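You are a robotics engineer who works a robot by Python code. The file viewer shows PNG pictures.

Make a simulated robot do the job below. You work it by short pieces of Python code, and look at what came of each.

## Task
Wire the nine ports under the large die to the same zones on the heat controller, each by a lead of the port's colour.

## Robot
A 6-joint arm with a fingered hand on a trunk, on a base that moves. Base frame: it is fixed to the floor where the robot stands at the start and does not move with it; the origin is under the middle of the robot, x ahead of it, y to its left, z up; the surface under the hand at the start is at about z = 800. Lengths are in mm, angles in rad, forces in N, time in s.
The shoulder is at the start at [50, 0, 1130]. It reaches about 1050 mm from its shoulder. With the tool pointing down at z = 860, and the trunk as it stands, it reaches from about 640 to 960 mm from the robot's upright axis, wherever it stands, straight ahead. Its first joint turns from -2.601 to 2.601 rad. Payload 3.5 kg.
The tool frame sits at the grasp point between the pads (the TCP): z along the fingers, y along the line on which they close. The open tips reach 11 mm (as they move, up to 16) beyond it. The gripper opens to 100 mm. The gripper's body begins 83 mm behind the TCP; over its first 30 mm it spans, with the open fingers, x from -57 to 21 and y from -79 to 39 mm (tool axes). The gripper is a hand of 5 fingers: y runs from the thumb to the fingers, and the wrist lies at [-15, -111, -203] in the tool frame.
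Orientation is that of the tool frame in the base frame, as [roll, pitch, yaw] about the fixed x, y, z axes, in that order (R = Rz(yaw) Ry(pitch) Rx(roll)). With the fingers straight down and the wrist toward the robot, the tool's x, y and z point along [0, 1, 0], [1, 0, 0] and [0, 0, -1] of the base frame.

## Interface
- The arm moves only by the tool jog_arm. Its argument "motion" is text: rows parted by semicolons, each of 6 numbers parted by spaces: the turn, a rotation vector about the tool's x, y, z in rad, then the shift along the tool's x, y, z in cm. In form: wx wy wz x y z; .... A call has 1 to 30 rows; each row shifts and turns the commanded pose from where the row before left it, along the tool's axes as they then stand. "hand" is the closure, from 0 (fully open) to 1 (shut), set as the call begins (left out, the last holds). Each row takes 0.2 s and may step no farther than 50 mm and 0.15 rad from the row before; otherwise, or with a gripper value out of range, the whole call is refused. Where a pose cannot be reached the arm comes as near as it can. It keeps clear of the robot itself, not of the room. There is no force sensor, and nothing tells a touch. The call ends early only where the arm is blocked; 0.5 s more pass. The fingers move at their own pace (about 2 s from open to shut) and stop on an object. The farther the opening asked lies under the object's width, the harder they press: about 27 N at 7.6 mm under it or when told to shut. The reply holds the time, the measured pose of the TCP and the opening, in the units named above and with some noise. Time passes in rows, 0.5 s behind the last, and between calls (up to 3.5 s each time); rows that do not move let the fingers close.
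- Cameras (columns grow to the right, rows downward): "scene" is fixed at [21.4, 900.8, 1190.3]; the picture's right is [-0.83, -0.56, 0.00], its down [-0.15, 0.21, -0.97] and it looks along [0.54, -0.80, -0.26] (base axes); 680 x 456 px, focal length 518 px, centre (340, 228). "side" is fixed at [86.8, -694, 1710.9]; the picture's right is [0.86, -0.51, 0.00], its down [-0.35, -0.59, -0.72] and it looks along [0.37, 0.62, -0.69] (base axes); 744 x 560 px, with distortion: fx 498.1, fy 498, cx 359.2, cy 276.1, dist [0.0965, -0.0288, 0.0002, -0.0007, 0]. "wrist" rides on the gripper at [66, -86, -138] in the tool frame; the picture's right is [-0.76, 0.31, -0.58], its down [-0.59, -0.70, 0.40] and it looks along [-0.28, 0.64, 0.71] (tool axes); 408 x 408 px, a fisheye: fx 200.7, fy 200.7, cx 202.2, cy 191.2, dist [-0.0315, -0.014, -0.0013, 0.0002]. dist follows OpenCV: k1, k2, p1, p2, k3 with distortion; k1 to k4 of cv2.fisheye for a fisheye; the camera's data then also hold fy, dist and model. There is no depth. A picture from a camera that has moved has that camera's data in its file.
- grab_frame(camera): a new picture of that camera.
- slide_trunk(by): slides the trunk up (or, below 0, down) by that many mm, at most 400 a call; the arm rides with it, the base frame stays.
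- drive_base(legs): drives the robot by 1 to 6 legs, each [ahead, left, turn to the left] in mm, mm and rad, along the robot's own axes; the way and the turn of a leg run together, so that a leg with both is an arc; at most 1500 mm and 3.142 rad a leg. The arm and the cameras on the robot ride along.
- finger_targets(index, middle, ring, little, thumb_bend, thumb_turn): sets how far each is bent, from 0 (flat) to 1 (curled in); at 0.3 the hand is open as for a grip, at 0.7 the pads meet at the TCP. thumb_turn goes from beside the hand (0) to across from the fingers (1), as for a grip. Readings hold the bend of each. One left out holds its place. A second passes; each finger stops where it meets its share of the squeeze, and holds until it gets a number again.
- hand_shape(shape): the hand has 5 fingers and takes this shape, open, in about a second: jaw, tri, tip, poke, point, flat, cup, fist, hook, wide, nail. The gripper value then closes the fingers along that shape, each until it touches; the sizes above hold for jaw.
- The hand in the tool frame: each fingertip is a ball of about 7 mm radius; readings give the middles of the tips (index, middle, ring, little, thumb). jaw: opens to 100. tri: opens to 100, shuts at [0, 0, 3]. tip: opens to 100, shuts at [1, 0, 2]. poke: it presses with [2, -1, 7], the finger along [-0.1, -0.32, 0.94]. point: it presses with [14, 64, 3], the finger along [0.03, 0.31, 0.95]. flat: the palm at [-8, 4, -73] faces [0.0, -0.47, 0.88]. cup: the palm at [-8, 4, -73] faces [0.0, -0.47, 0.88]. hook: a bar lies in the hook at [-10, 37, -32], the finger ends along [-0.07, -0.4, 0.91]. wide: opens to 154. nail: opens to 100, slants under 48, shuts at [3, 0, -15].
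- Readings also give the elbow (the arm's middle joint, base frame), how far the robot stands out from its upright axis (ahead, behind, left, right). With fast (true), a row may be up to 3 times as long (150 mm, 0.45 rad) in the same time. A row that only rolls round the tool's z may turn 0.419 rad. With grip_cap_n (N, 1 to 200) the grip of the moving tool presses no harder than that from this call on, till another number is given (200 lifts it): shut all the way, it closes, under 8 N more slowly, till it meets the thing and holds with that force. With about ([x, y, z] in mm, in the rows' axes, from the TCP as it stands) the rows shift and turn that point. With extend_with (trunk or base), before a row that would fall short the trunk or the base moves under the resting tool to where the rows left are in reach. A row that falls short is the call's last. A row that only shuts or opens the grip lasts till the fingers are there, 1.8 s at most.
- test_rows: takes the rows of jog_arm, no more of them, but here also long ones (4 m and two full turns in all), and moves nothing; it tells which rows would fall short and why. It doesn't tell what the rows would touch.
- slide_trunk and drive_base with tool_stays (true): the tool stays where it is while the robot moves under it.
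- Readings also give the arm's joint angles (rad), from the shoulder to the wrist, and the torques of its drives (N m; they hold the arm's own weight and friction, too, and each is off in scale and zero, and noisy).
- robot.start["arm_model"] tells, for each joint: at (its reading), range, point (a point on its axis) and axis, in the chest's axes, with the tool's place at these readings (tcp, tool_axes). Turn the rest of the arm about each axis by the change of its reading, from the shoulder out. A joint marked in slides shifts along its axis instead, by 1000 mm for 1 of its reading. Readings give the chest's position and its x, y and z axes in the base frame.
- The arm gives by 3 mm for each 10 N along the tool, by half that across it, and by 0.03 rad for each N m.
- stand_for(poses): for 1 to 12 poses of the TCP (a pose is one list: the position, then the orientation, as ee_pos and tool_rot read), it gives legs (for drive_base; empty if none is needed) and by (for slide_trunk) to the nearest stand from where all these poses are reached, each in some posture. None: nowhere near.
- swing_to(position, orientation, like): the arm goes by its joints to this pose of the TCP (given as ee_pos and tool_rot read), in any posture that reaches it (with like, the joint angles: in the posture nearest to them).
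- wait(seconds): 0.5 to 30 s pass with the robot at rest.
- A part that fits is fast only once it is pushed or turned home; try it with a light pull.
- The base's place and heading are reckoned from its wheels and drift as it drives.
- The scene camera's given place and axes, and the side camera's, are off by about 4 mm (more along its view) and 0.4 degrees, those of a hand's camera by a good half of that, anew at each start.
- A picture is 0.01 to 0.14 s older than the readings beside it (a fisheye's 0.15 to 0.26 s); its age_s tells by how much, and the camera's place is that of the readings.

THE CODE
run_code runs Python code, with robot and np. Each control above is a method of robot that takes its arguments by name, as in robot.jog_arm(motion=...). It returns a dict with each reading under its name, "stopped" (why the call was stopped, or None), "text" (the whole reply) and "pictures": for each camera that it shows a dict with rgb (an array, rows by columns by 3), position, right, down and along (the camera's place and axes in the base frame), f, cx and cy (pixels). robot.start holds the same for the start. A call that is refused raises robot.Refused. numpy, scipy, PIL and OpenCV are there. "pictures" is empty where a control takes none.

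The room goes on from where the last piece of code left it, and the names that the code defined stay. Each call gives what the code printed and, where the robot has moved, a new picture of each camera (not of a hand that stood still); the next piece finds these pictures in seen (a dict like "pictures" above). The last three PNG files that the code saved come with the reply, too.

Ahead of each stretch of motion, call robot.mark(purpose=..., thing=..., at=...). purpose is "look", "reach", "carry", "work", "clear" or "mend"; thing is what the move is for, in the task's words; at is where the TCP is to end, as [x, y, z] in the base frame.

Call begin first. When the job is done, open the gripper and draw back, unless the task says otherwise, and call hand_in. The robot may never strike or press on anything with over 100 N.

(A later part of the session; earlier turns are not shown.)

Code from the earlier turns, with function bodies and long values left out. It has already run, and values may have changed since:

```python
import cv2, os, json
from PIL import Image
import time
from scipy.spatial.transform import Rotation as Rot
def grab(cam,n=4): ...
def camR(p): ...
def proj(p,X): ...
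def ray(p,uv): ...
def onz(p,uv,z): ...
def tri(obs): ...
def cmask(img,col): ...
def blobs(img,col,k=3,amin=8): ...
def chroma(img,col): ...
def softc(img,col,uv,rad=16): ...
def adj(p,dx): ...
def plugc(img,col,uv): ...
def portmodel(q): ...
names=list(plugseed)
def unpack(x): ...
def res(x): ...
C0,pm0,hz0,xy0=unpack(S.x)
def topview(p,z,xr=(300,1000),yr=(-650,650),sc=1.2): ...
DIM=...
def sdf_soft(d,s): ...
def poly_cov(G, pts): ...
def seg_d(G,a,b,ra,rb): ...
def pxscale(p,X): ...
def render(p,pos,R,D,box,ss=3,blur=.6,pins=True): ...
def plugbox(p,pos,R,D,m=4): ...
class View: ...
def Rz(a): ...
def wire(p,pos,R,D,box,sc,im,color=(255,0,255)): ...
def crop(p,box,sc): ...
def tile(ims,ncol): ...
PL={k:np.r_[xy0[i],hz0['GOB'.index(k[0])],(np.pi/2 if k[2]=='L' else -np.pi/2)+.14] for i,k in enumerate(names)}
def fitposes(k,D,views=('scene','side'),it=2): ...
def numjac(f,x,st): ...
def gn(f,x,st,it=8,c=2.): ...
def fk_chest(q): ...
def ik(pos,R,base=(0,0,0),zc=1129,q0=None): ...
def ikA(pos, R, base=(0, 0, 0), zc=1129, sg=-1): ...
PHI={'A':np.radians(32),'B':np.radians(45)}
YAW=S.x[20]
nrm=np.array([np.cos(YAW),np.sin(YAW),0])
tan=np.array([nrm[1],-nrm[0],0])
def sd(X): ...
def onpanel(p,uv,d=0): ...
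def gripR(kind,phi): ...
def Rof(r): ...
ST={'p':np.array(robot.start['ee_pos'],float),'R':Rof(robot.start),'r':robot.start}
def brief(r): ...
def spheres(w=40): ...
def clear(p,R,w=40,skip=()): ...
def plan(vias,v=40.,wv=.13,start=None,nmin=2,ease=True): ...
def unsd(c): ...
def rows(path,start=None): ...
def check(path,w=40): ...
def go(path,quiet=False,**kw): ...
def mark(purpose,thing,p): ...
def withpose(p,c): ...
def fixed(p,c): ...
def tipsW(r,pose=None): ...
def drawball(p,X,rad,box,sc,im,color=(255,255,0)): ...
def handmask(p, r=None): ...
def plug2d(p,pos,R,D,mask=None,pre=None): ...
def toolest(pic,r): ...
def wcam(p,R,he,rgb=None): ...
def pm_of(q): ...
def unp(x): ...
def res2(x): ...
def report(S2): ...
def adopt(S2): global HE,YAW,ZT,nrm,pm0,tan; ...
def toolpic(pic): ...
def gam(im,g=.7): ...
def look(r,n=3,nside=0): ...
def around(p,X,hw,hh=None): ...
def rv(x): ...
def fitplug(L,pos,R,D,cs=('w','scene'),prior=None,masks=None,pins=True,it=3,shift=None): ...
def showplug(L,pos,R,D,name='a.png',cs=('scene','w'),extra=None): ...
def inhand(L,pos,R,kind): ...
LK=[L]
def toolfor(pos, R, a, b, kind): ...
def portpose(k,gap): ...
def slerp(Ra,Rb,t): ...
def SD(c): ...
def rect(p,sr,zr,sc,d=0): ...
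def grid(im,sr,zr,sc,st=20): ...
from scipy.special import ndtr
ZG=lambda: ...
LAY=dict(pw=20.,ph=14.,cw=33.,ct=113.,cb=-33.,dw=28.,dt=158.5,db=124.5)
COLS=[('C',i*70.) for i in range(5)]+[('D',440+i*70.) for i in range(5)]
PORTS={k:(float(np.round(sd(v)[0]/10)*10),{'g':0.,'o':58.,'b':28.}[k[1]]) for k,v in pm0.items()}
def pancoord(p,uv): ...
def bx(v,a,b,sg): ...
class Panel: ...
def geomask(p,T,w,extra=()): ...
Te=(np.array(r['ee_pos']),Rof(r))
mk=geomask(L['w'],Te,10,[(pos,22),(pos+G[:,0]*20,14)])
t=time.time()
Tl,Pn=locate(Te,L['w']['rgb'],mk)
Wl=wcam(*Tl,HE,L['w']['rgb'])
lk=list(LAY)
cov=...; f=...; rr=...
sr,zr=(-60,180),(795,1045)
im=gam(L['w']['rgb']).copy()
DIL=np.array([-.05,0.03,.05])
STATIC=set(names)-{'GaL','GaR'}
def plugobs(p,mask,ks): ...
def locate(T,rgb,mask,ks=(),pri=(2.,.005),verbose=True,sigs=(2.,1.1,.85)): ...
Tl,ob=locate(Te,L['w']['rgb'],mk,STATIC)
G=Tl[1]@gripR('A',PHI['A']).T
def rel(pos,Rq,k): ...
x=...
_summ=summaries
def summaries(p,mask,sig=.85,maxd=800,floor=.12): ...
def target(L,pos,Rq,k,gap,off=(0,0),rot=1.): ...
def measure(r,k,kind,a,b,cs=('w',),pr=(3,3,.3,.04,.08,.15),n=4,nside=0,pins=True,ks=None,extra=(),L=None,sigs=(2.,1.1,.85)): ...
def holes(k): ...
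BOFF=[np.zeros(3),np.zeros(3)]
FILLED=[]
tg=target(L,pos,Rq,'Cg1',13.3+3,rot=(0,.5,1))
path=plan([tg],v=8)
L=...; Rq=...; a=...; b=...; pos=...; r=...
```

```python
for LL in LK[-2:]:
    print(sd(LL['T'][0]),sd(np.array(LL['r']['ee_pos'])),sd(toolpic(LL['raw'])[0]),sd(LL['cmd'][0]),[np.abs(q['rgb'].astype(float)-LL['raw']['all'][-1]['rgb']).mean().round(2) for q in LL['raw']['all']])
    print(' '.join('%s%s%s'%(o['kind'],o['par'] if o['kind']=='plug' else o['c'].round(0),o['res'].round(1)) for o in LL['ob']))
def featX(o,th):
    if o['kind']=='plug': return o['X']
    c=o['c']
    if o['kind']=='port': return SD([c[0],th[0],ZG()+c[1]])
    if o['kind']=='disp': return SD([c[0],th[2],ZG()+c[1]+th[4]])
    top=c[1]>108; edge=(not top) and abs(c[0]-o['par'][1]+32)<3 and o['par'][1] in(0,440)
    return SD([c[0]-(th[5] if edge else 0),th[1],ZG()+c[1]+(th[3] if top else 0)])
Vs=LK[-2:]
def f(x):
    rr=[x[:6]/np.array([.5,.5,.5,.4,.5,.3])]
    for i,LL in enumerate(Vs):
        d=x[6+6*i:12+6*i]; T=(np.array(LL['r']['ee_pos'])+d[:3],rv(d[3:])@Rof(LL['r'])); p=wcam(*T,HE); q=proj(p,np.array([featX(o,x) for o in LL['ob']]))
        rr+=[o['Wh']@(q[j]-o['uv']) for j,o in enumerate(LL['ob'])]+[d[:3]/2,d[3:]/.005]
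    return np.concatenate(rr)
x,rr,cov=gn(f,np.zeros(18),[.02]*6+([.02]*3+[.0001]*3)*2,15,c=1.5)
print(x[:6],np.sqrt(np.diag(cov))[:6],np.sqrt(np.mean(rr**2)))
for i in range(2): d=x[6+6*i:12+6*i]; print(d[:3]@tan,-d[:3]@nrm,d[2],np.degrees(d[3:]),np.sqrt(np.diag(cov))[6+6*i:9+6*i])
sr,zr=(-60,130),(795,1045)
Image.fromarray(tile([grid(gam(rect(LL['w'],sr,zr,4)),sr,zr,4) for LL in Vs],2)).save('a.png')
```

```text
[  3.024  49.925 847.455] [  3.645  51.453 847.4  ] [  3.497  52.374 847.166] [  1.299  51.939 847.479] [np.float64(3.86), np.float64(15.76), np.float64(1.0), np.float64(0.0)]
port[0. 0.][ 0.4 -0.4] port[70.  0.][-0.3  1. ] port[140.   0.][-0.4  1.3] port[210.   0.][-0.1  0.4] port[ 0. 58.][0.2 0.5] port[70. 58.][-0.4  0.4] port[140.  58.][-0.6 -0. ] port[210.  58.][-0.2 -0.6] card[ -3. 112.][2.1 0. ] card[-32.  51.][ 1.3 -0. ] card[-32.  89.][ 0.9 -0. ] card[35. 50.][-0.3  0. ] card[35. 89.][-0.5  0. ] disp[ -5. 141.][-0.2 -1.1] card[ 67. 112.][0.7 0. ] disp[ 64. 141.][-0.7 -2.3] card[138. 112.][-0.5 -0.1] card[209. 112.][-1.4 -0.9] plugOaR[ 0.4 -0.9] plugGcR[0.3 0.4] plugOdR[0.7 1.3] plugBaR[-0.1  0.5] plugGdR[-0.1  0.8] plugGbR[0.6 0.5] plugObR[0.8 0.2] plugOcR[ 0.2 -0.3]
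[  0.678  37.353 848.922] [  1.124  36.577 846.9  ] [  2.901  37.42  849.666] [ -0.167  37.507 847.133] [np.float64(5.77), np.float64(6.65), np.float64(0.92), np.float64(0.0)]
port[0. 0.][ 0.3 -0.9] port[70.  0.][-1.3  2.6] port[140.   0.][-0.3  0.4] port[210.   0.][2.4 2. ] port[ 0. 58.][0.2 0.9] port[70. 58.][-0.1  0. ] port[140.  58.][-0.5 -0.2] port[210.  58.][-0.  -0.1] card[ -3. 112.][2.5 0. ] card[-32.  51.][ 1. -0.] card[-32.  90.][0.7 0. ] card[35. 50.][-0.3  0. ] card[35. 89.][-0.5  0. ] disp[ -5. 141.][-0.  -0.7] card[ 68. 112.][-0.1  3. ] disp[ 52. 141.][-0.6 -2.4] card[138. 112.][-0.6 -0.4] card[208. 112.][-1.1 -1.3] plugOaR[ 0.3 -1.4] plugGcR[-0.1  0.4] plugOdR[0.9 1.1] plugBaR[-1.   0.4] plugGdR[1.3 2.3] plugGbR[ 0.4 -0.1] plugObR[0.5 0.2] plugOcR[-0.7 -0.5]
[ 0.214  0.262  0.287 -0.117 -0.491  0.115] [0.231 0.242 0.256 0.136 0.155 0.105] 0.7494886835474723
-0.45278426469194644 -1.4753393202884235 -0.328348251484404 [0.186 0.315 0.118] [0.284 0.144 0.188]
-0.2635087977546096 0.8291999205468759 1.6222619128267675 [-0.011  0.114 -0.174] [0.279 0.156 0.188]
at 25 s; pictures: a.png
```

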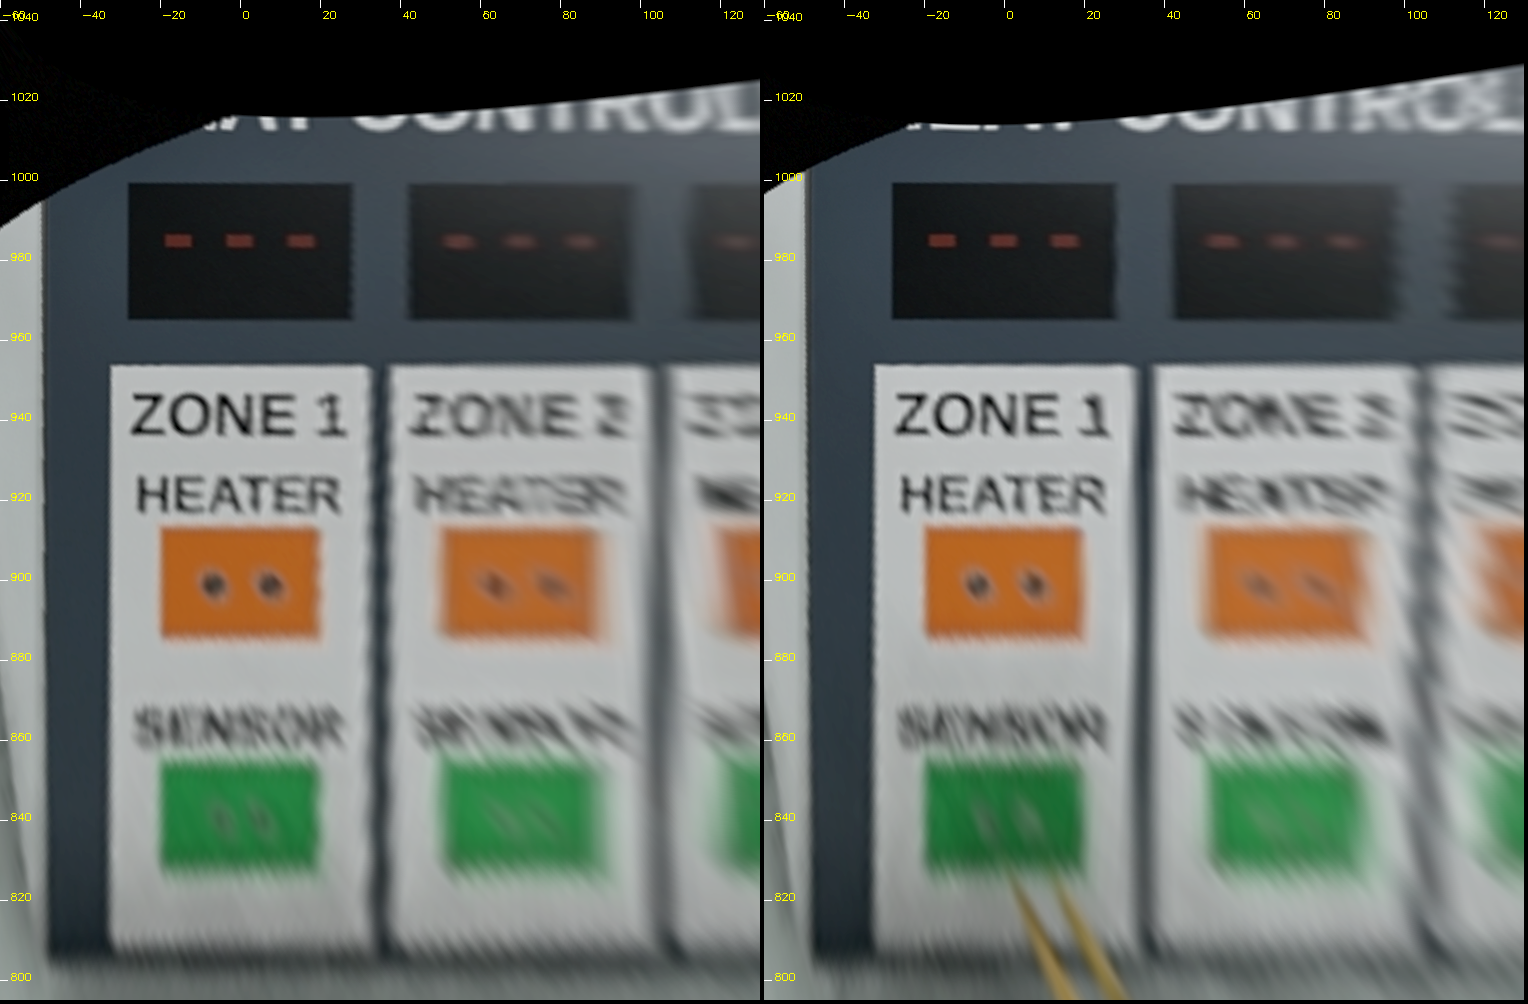

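```python
LL=LK[-1]; fr=[q['rgb'] for q in LL['raw']['all']]+[seen['wrist']['rgb']]
print([f_.mean().round(1) for f_ in fr],[q['age_s'] for q in LL['raw']['all']])
Te=(np.array(LL['r']['ee_pos']),Rof(LL['r']))
for f_ in fr: locate(Te,f_,LL['mk'],sigs=(1.5,.85))
Wn=grab('wrist',3); print([q['rgb'].mean().round(1) for q in Wn['all']],sd(toolpic(Wn)[0])); locate(Te,Wn['rgb'],LL['mk'],sigs=(1.5,.85))
Image.fromarray(tile([cv2.resize(np.clip(128+3*(f_.astype(float)-fr[3]),0,255).astype(np.uint8),None,fx=1.2,fy=1.2) for f_ in (fr[0],fr[1],fr[4])],3)).save('a.png')
```

```text
[np.float64(83.9), np.float64(84.8), np.float64(77.6), np.float64(78.2), np.float64(79.7)] [0.19, 0.19, 0.19, 0.19]
locate sdz [-0.464  0.845  2.03 ] rot [ 0.029  0.212 -0.113] sig [0.108 0.114 0.106] 18 obs; rms 0.97
locate sdz [-0.459  0.841  2.026] rot [ 0.028  0.211 -0.112] sig [0.108 0.114 0.106] 18 obs; rms 0.98
locate sdz [-0.457  0.843  2.03 ] rot [ 0.025  0.208 -0.111] sig [0.108 0.114 0.106] 18 obs; rms 0.98
locate sdz [-0.453  0.844  2.028] rot [ 0.025  0.21  -0.115] sig [0.108 0.114 0.106] 18 obs; rms 0.98
locate sdz [-0.461  0.848  2.028] rot [ 0.027  0.213 -0.111] sig [0.108 0.114 0.106] 18 obs; rms 0.97
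[np.float64(82.7), np.float64(82.0), np.float64(76.5)] [  2.901  37.42  849.666]
locate sdz [-0.459  0.839  2.026] rot [ 0.029  0.21  -0.113] sig [0.108 0.115 0.106] 18 obs; rms 0.97
at 25 s; pictures: a.png
```

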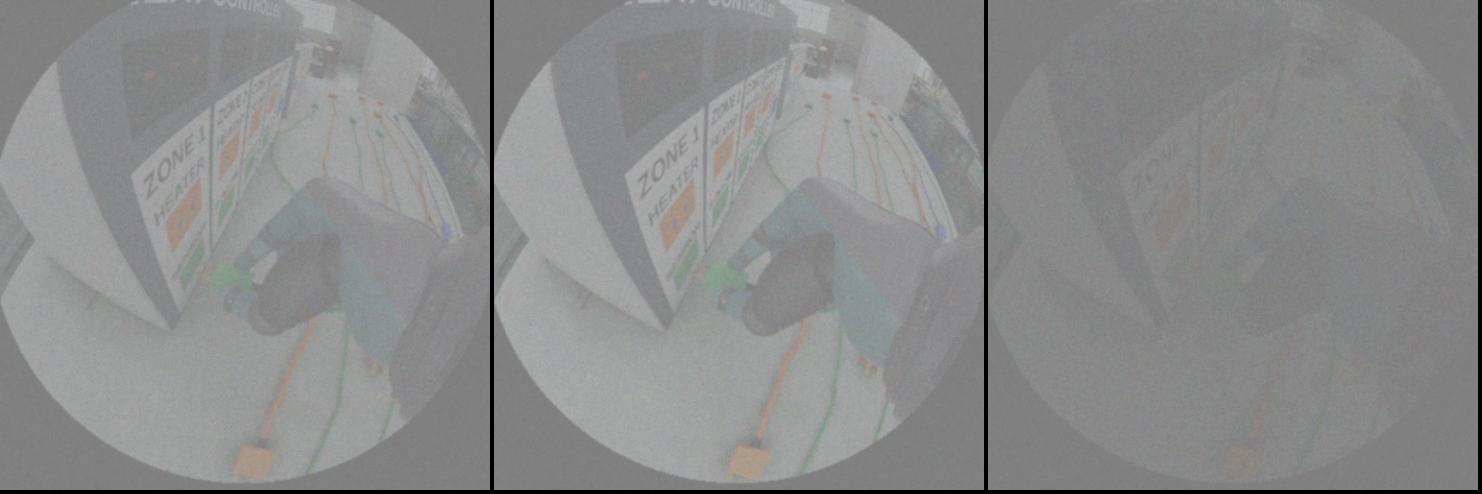

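```python
r=robot.wait(seconds=.5); brief(r)
L,pos,Rq,a,b=measure(r,'Cg1','A',a,b,cs=('w','scene'),n=2,nside=2,pr=(.5,.5,.3,.03,.03,.05))
print(sd(L['T'][0]),sd(np.array(r['ee_pos'])),sd(toolpic(L['raw'])[0]))
showplug(L,pos,Rq,DIM['G'],extra=holes('Cg1'))
```

```text
t 25.5 stopped None ee [729.1, 355.7, 846.9] w 9.1 q [-0.674, 1.412, 0.0, 0.223, -0.803, -1.351, 2.396] chest [-0.3, 1.6, 1130.0]
  tips [[0.8, 11.5, 2.9], [-7.9, -15.5, -49.5], [-22.7, -18.7, -54.7], [-32.7, -17.2, -62.8], [0.5, -14.5, 3.1]] bend [0.66, 1.0, 1.0, 1.0, 0.63, 1.0] tau [-0.15, 18.28, 0.76, -3.57, -0.83, -0.25, 0.25]
  meas-cmd [ 1.  -1.2 -0.2] rot deg [0.14 0.02 0.07]
locate sdz [-0.501 -0.777  1.584] rot [0.055 0.152 0.001] sig [0.1  0.11 0.1 ] 26 obs; rms 1.15
in hand [ 4.27  1.33 -6.43] [-3.4 -2.4 -0.9] sig [0.08 0.13 0.22 0.02 0.01 0.  ]
pin tip ds -1.27 d 3.71 dz 1.53; roll/pitch/yaw [-1.1 -1.4  0.6]
[  0.704  35.916 848.484] [  1.205  36.693 846.9  ] [  3.043  37.65  849.677]
at 26 s; pictures: scene, wrist, side, a.png
```

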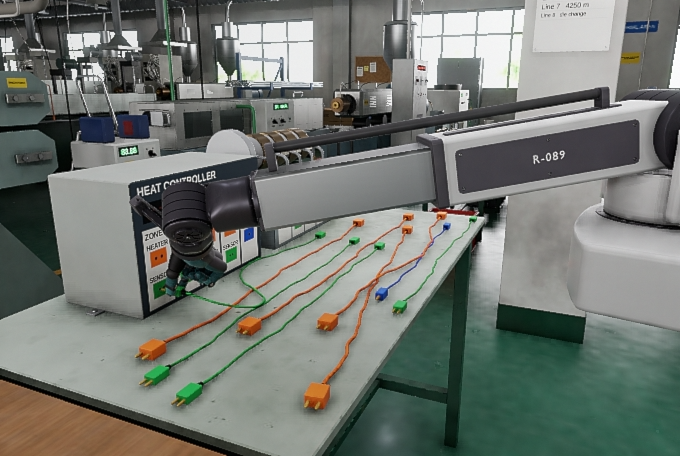

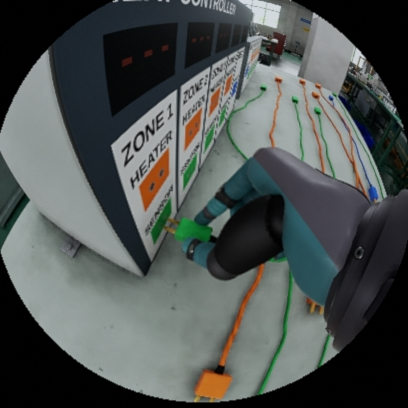

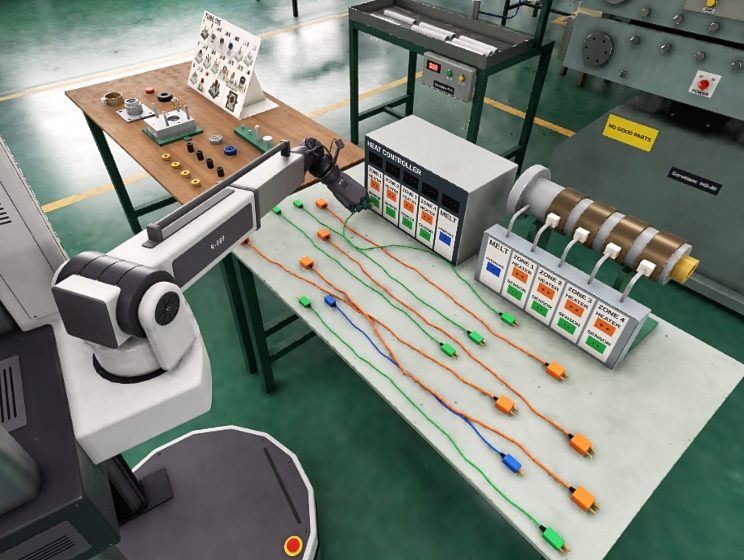

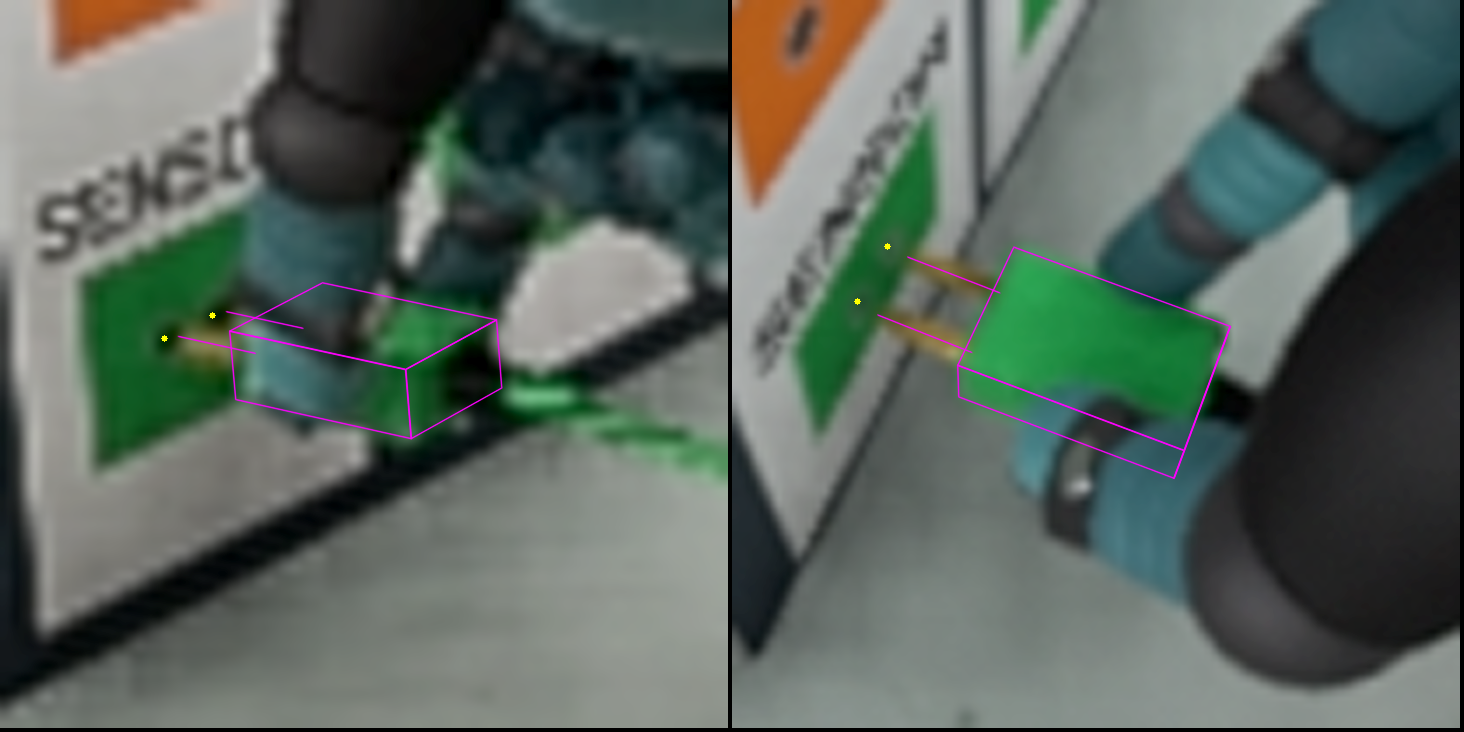

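```python
LAY.update(dt=157.55,db=123.55,ct=111.9)
def hold(path,n=2): return path+[path[-1]]*n
mark('work','left plug of the first green lead, into controller zone 1 sensor',pm0['Cg1']-19*nrm+[0,0,6])
p0=ST['p']+tan*.6+[0,0,-.5]
r=go(hold([(p0+nrm*d_,ST['R']) for d_ in (1.5,4.5,7.7)]))
L,pos,Rq,a,b=measure(r,'Cg1','A',a,b,cs=('w','scene'),n=2,nside=2,pr=(1,.5,.3,.03,.03,.05),pins=False)
showplug(L,pos,Rq,DIM['G'],extra=holes('Cg1'))
```

```text
t 26.6 stopped None ee [735.8, 355.9, 846.8] w 9.1 q [-0.668, 1.41, 0.0, 0.229, -0.803, -1.349, 2.395] chest [-0.5, 1.4, 1130.0]
  tips [[0.8, 11.5, 2.9], [-7.9, -15.5, -49.5], [-22.7, -18.7, -54.7], [-32.7, -17.2, -62.8], [-1.0, -15.1, 3.1]] bend [0.66, 1.0, 1.0, 1.0, 0.65, 1.0] tau [-0.9, 17.95, 0.78, -1.34, -0.73, 0.22, 0.23]
  meas-cmd [ 0.1 -1.8  0.2] rot deg [-0.01 -0.24 -0.1 ]
locate sdz [-0.315 -0.859  0.303] rot [0.119 0.335 0.083] sig [0.095 0.109 0.091] 25 obs; rms 0.98
in hand [ 3.56  1.43 -6.25] [-3.6 -2.3 -1.1] sig [0.1  0.16 0.27 0.03 0.01 0.  ]
pin tip ds -0.00 d -2.31 dz 0.35; roll/pitch/yaw [-1.4 -1.5  0.2]
at 27 s; pictures: scene, wrist, side, a.png
```

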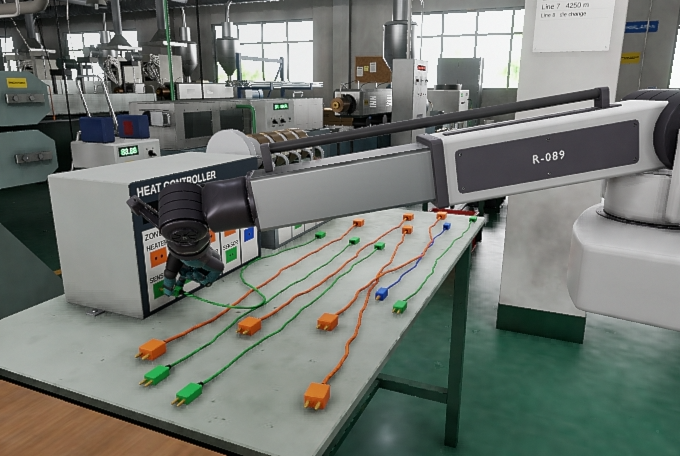

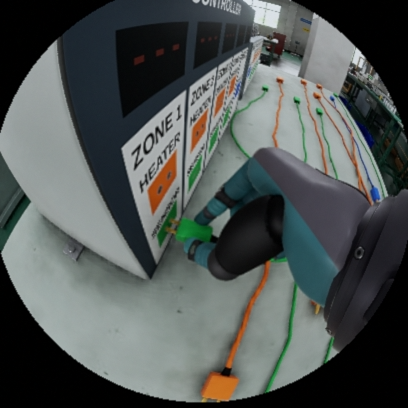

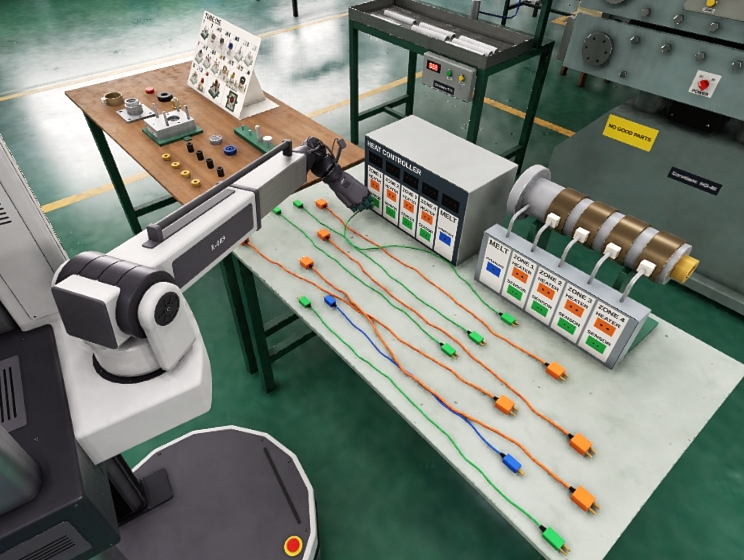

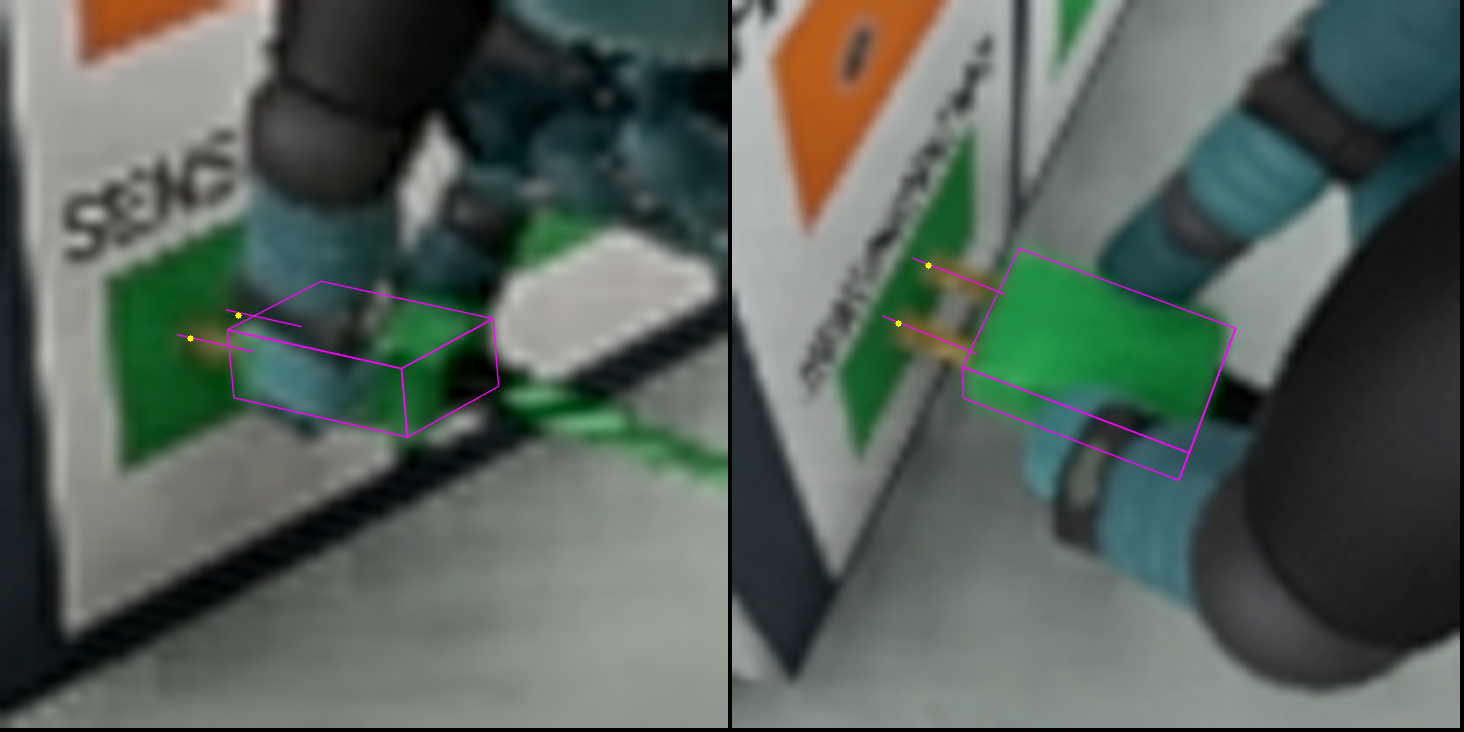

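```python
def jac(q):
    J=np.zeros((3,7)); p0=fk_chest(q)[0]
    for i in range(7):
        qq=np.array(q,float); qq[i]+=1e-4; J[:,i]=(fk_chest(qq)[0]-p0)/1e-4/1000
    return J
def force(r,r0):
    """force of the tool on the world (s, into panel, up), from drive torques against a free reading"""
    J=jac(r['joint angles']); dt=np.array(r['joint torques'])-np.array(r0['joint torques']); idx=[0,1,3,4,5]; w=1/np.array([.25,.4,.4,.12,.15])
    F=np.linalg.lstsq(J.T[idx]*w[:,None],dt[idx]*w,rcond=None)[0]; F=np.array(r['chest axes']).T@F
    return np.array([F@tan,F@nrm,F[2]]).round(1)
rfree=LK[-2]['r']; print(force(r,rfree))
p0=ST['p'].copy()
r=go(hold([(p0+nrm*d_,ST['R']) for d_ in (3,6)])); print('F',force(r,rfree))
L,pos,Rq,a,b=measure(r,'Cg1','A',a,b,cs=('w','scene'),n=2,pr=(2,.5,.3,.03,.03,.05),pins=False)
depth=-(sd(pos)[1]-14.8-13.3)
if depth>5.5:
    p0=ST['p'].copy(); rem=13.3-depth+2.5
    r=go(hold([(p0+nrm*d_,ST['R']) for d_ in np.linspace(0,rem,4)[1:]])); print('F',force(r,rfree))
    L,pos,Rq,a,b=measure(r,'Cg1','A',a,b,cs=('w','scene'),n=2,pr=(2,.5,.3,.03,.03,.05),pins=False)
showplug(L,pos,Rq,DIM['G'],extra=holes('Cg1'))
```

```text
[-1.4  1.6 -1. ]
t 27.5 stopped None ee [740.7, 355.8, 848.2] w 9.1 q [-0.663, 1.412, 0.0, 0.234, -0.803, -1.347, 2.391] chest [-1.1, 1.6, 1129.9]
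  tips [[0.8, 11.5, 2.9], [-7.9, -15.5, -49.5], [-22.7, -18.7, -54.7], [-32.7, -17.2, -62.8], [-2.7, -15.2, 2.9]] bend [0.66, 1.0, 1.0, 1.0, 0.65, 1.0] tau [-0.63, 19.0, 0.94, 1.84, -0.84, 0.98, 0.23]
  meas-cmd [-0.9 -2.9  1.6] rot deg [-0.01 -0.01 -0.13]
F [-2.2  5.  -1.1]
locate sdz [-0.697 -1.258 -0.84 ] rot [0.126 0.109 0.021] sig [0.091 0.113 0.092] 23 obs; rms 0.57
in hand [ 2.63  1.37 -6.3 ] [-3.9 -1.7 -0.5] sig [0.11 0.17 0.25 0.03 0.01 0.  ]
pin tip ds 0.38 d -6.60 dz 0.24; roll/pitch/yaw [-1.7 -0.8  0.8]
t 28.6 stopped None ee [746.5, 357.7, 848.7] w 9.3 q [-0.658, 1.414, 0.0, 0.241, -0.798, -1.349, 2.384] chest [-3.1, 1.7, 1129.8]
  tips [[0.8, 11.5, 2.9], [-7.9, -15.5, -49.5], [-22.7, -18.7, -54.7], [-32.7, -17.2, -62.8], [-5.1, -13.6, 1.2]] bend [0.66, 1.0, 1.0, 1.0, 0.65, 1.0] tau [4.71, 19.57, 0.87, 13.98, -1.98, 2.88, 0.47]
  meas-cmd [-4.2 -2.6  2.1] rot deg [ 0.15  0.25 -0.24]
F [ 0.5 19.5 -4.7]
locate sdz [-0.12  -0.522 -0.484] rot [0.008 0.099 0.043] sig [0.092 0.126 0.101] 23 obs; rms 0.85
in hand [ 0.65  1.13 -6.3 ] [-4.6 -9.6  7.2] sig [0.1  0.17 0.26 0.03 0.02 0.01]
pin tip ds -3.28 d -9.30 dz 4.85; roll/pitch/yaw [-2.2 -8.6  8.2]
at 29 s; pictures: scene, wrist, side, a.png
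```

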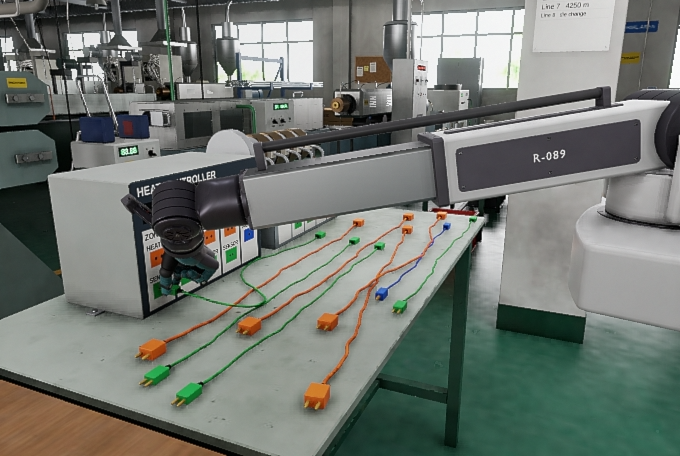

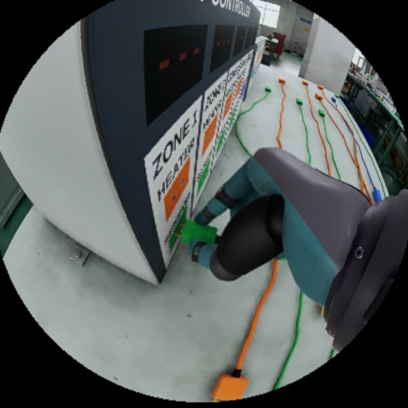

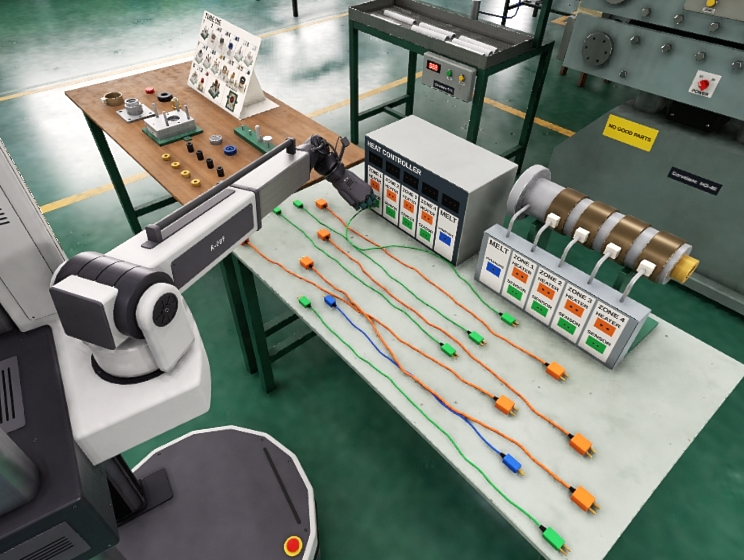

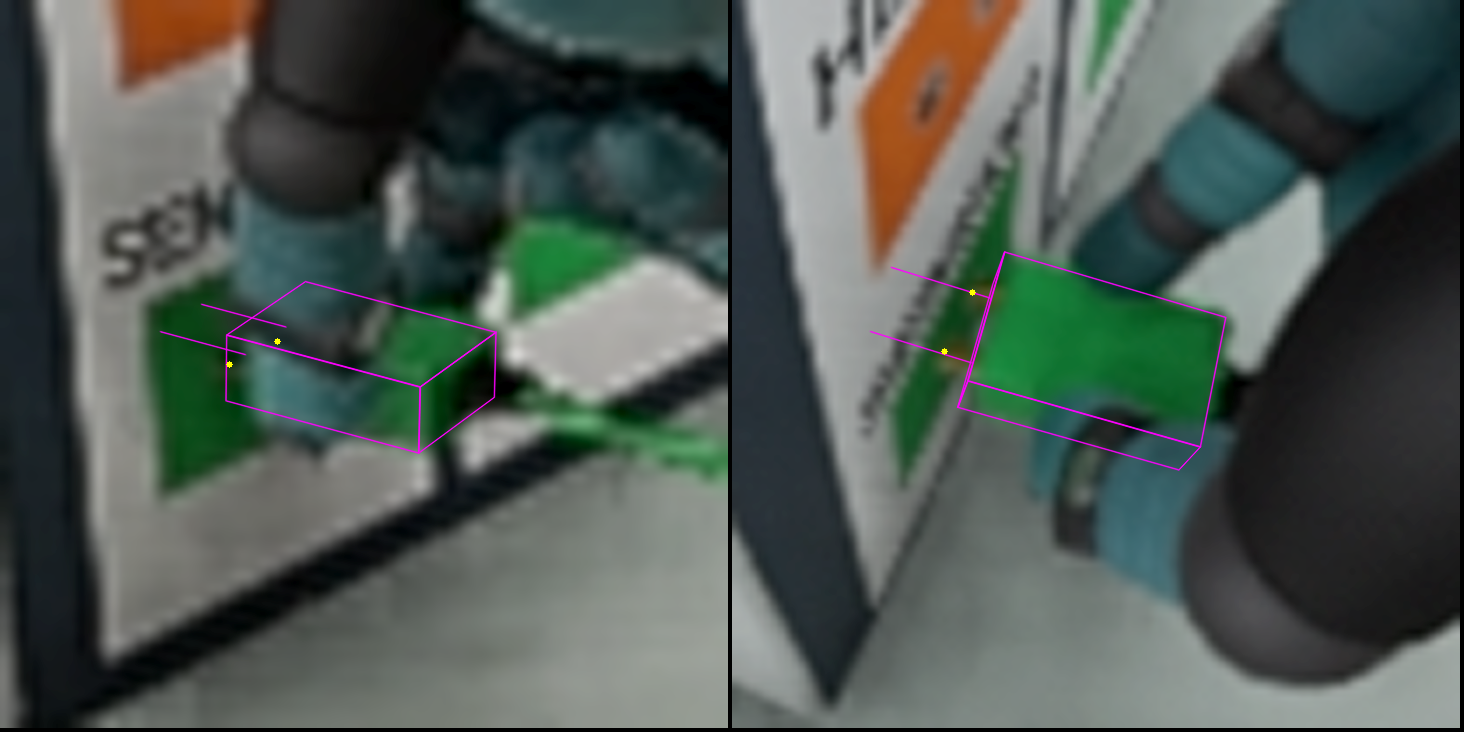

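```python
print(r['text'])
Ls=look(r,5,4); Ls['w']=wcam(*L['T'],HE,Ls['w']['rgb'])
pos0,R0=portpose('Cg1',3.5); ims=[]
for c,hw,sc in (('w',36,9),('scene',22,14),('side',16,20)):
    bb=around(Ls[c],pos0,hw); im=gam(crop(Ls[c],bb,sc),.65); ims.append(im)
for c,hw,sc in (('w',36,9),('scene',22,14),('side',16,20)):
    bb=around(Ls[c],pos0,hw); im=gam(crop(Ls[c],bb,sc),.65); wire(Ls[c],pos0,R0,DIM['G'],bb,sc,im); ims.append(im)
Image.fromarray(tile(ims,3)).save('a.png')
```

```text
time_s: 28.6
ee_pos: [746.5, 357.7, 848.7]
tool_rot: [-3.097, -0.54, 0.174]
width: 9.3
shape: tip
bend: [0.66, 1.0, 1.0, 1.0, 0.65, 1.0]
fingertips: [[0.8, 11.5, 2.9], [-7.9, -15.5, -49.5], [-22.7, -18.7, -54.7], [-32.7, -17.2, -62.8], [-5.1, -13.6, 1.2]]
joint angles: [-0.658, 1.414, 0.0, 0.241, -0.798, -1.349, 2.384]
joint torques: [4.71, 19.57, 0.87, 13.98, -1.98, 2.88, 0.47]
elbow: [537.3, 375.9, 1035.8]
joints allow a turn about the tool's z of: [0.873, -1.745]
trunk travel left (down, up): [-625.0, 85.0]
robot x, y, heading: [0.4, 1.7, -0.001]
stands out: [761.0, 311.0, 500.0, 310.0]
chest position: [-3.1, 1.7, 1129.8]
chest axes: [[1.0, 0.0003, 0.0026], [-0.0003, 1.0, -0.0011], [-0.0026, 0.0011, 1.0]]
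at 29 s; pictures: a.png
```

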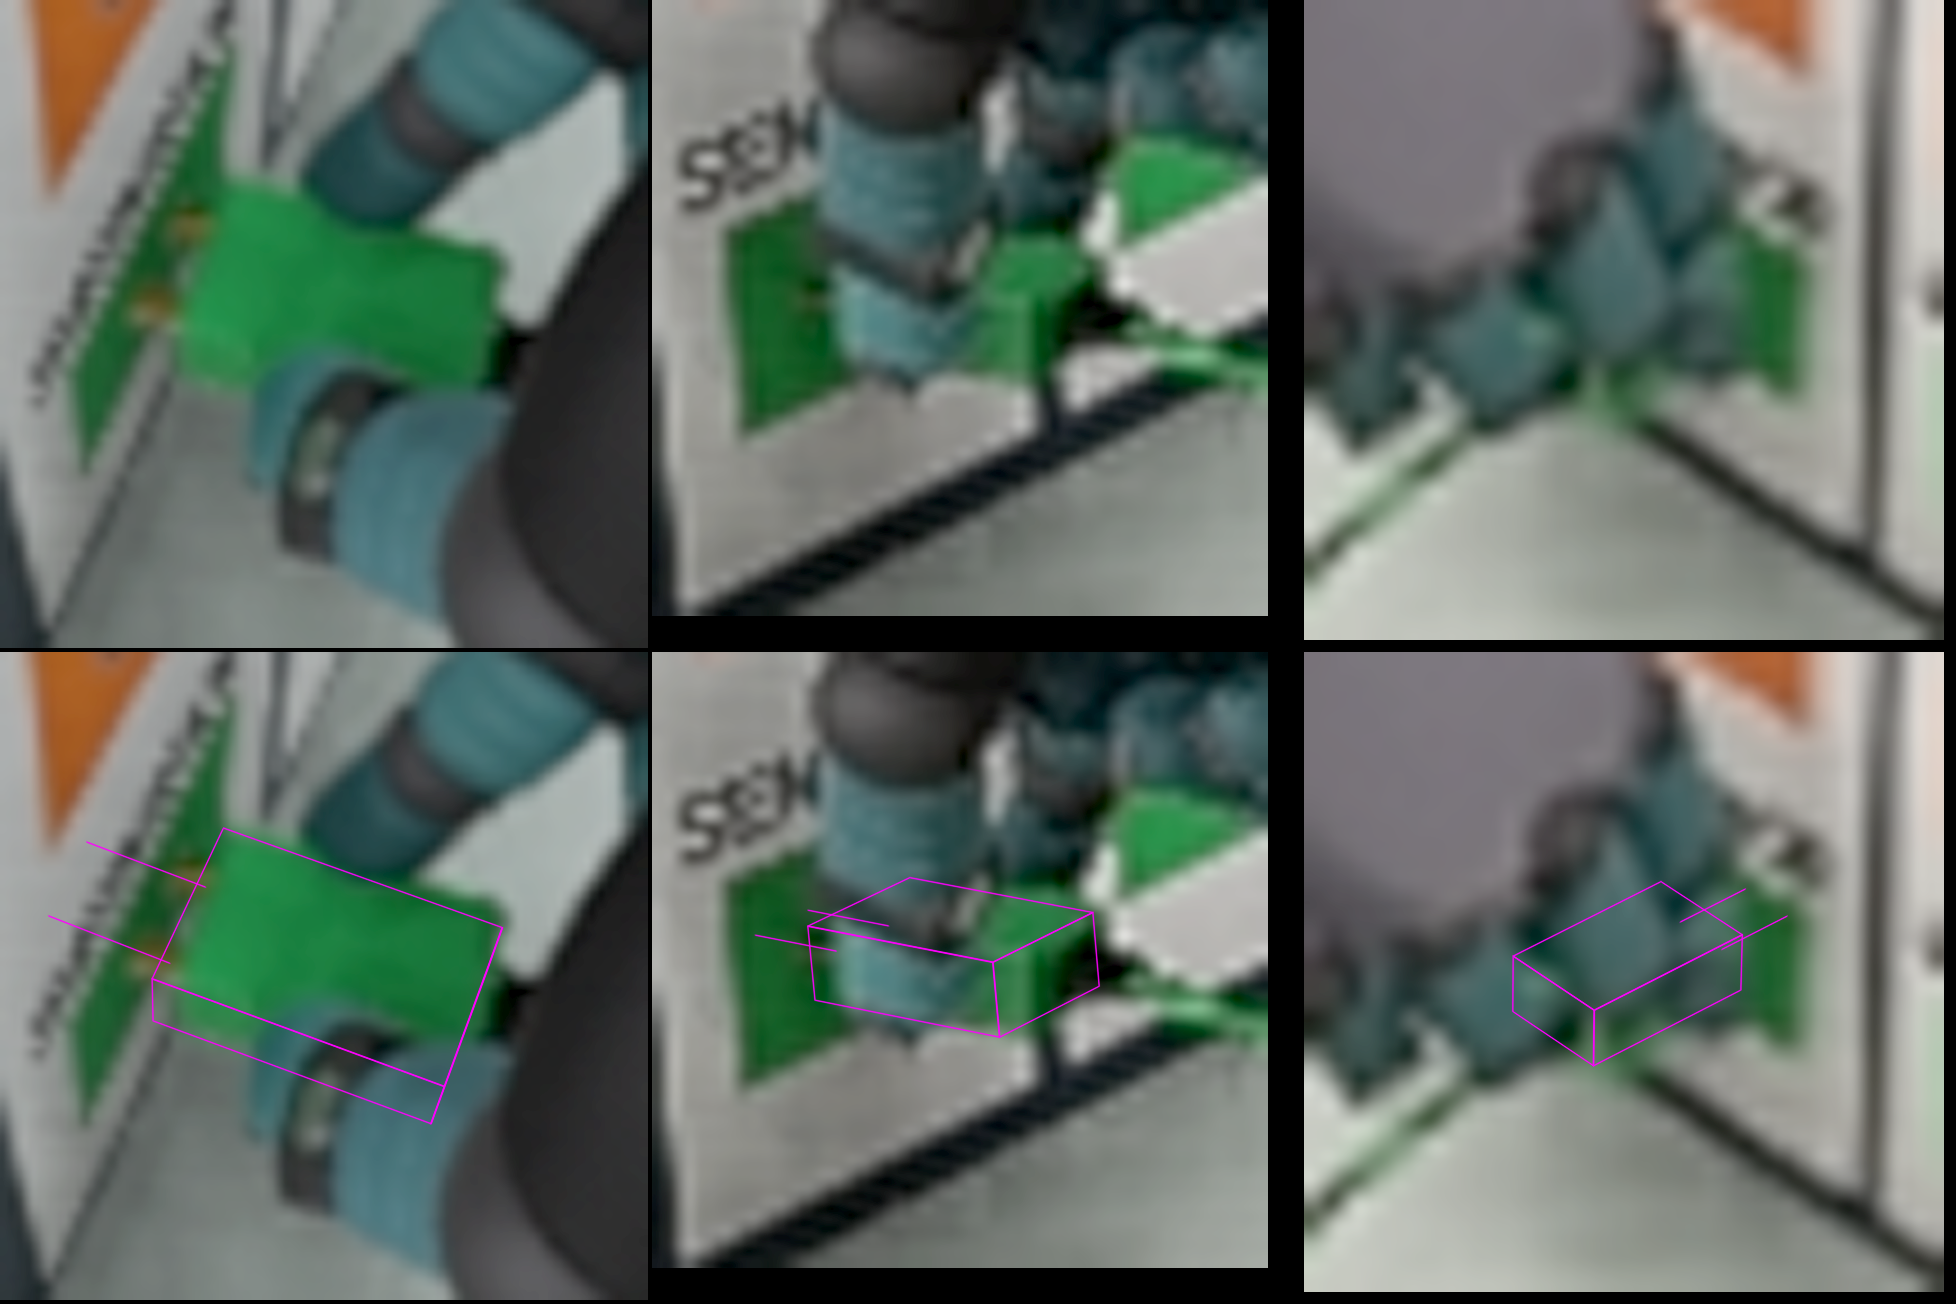

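```python
def about(c,Rd,pose=None,shift=np.zeros(3)):
    p,R=pose or (ST['p'],ST['R']); return (c+Rd@(p-c)+shift,Rd@R)
c=pm0['Cg1']+(ST['p']-np.array(r['ee_pos']))
r=go(hold([about(c,Rz(np.radians(-x_))) for x_ in (2.5,5,7)])); print('F',force(r,rfree))
def seatview(r,k,kind,a,b,n=3,cs=('w','scene')):
    L,pos,Rq,a2,b2=measure(r,k,kind,a,b,cs=('w',),n=n,nside=2,pr=(3,1,.3,.02,.02,.1),pins=False)
    pos0,R0=portpose(k,0); ims=[]; D=DIM[k[1].upper()]
    for ov in (0,1):
      for c in ('w','scene','side'):
        hw=int(pxscale(L[c],pos0)*32)+3; sc=int(620/2/hw); bb=around(L[c],pos0,hw); im=gam(crop(L[c],bb,sc),.65)
        if ov: wire(L[c],pos0,R0,dict(D,pl=0.1),bb,sc,im)
        ims.append(im)
    Image.fromarray(tile(ims,3)).save('a.png'); print('face gap',(sd(pos+Rq[:,0]*D['L']/2)[1]).round(2))
    return L,pos,Rq,a2,b2
L,pos,Rq,a2,b2=seatview(r,'Cg1','A',np.array([.6,1.2,-6.3]),np.radians([-3,-2,7]))
```

```text
t 29.9 stopped None ee [746.6, 358.8, 848.6] w 10.3 q [-0.67, 1.419, 0.0, 0.26, -0.794, -1.449, 2.473] chest [-1.9, 1.2, 1129.1]
  tips [[1.7, 12.6, 2.9], [-7.9, -15.5, -49.5], [-22.7, -18.7, -54.7], [-32.7, -17.2, -62.8], [-5.9, -11.8, 0.3]] bend [0.65, 1.0, 1.0, 1.0, 0.65, 1.0] tau [0.38, 19.01, 0.9, 8.99, -1.17, 2.4, 0.32]
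  meas-cmd [-3.6 -3.8  2. ] rot deg [-0.06  0.1  -0.32]
F [-3.  12.3 -3.4]
locate sdz [-0.491 -1.627 -0.108] rot [ 0.147  0.26  -0.004] sig [0.109 0.2   0.15 ] 17 obs; rms 0.69
in hand [-1.02  0.79 -6.39] [-2.8 -7.2  7.8] sig [0.12 0.2  0.28 0.02 0.   0.01]
pin tip ds -1.27 d -9.59 dz 3.94; roll/pitch/yaw [-0.9 -6.2  1.7]
face gap 3.62
at 30 s; pictures: scene, wrist, side, a.png
```

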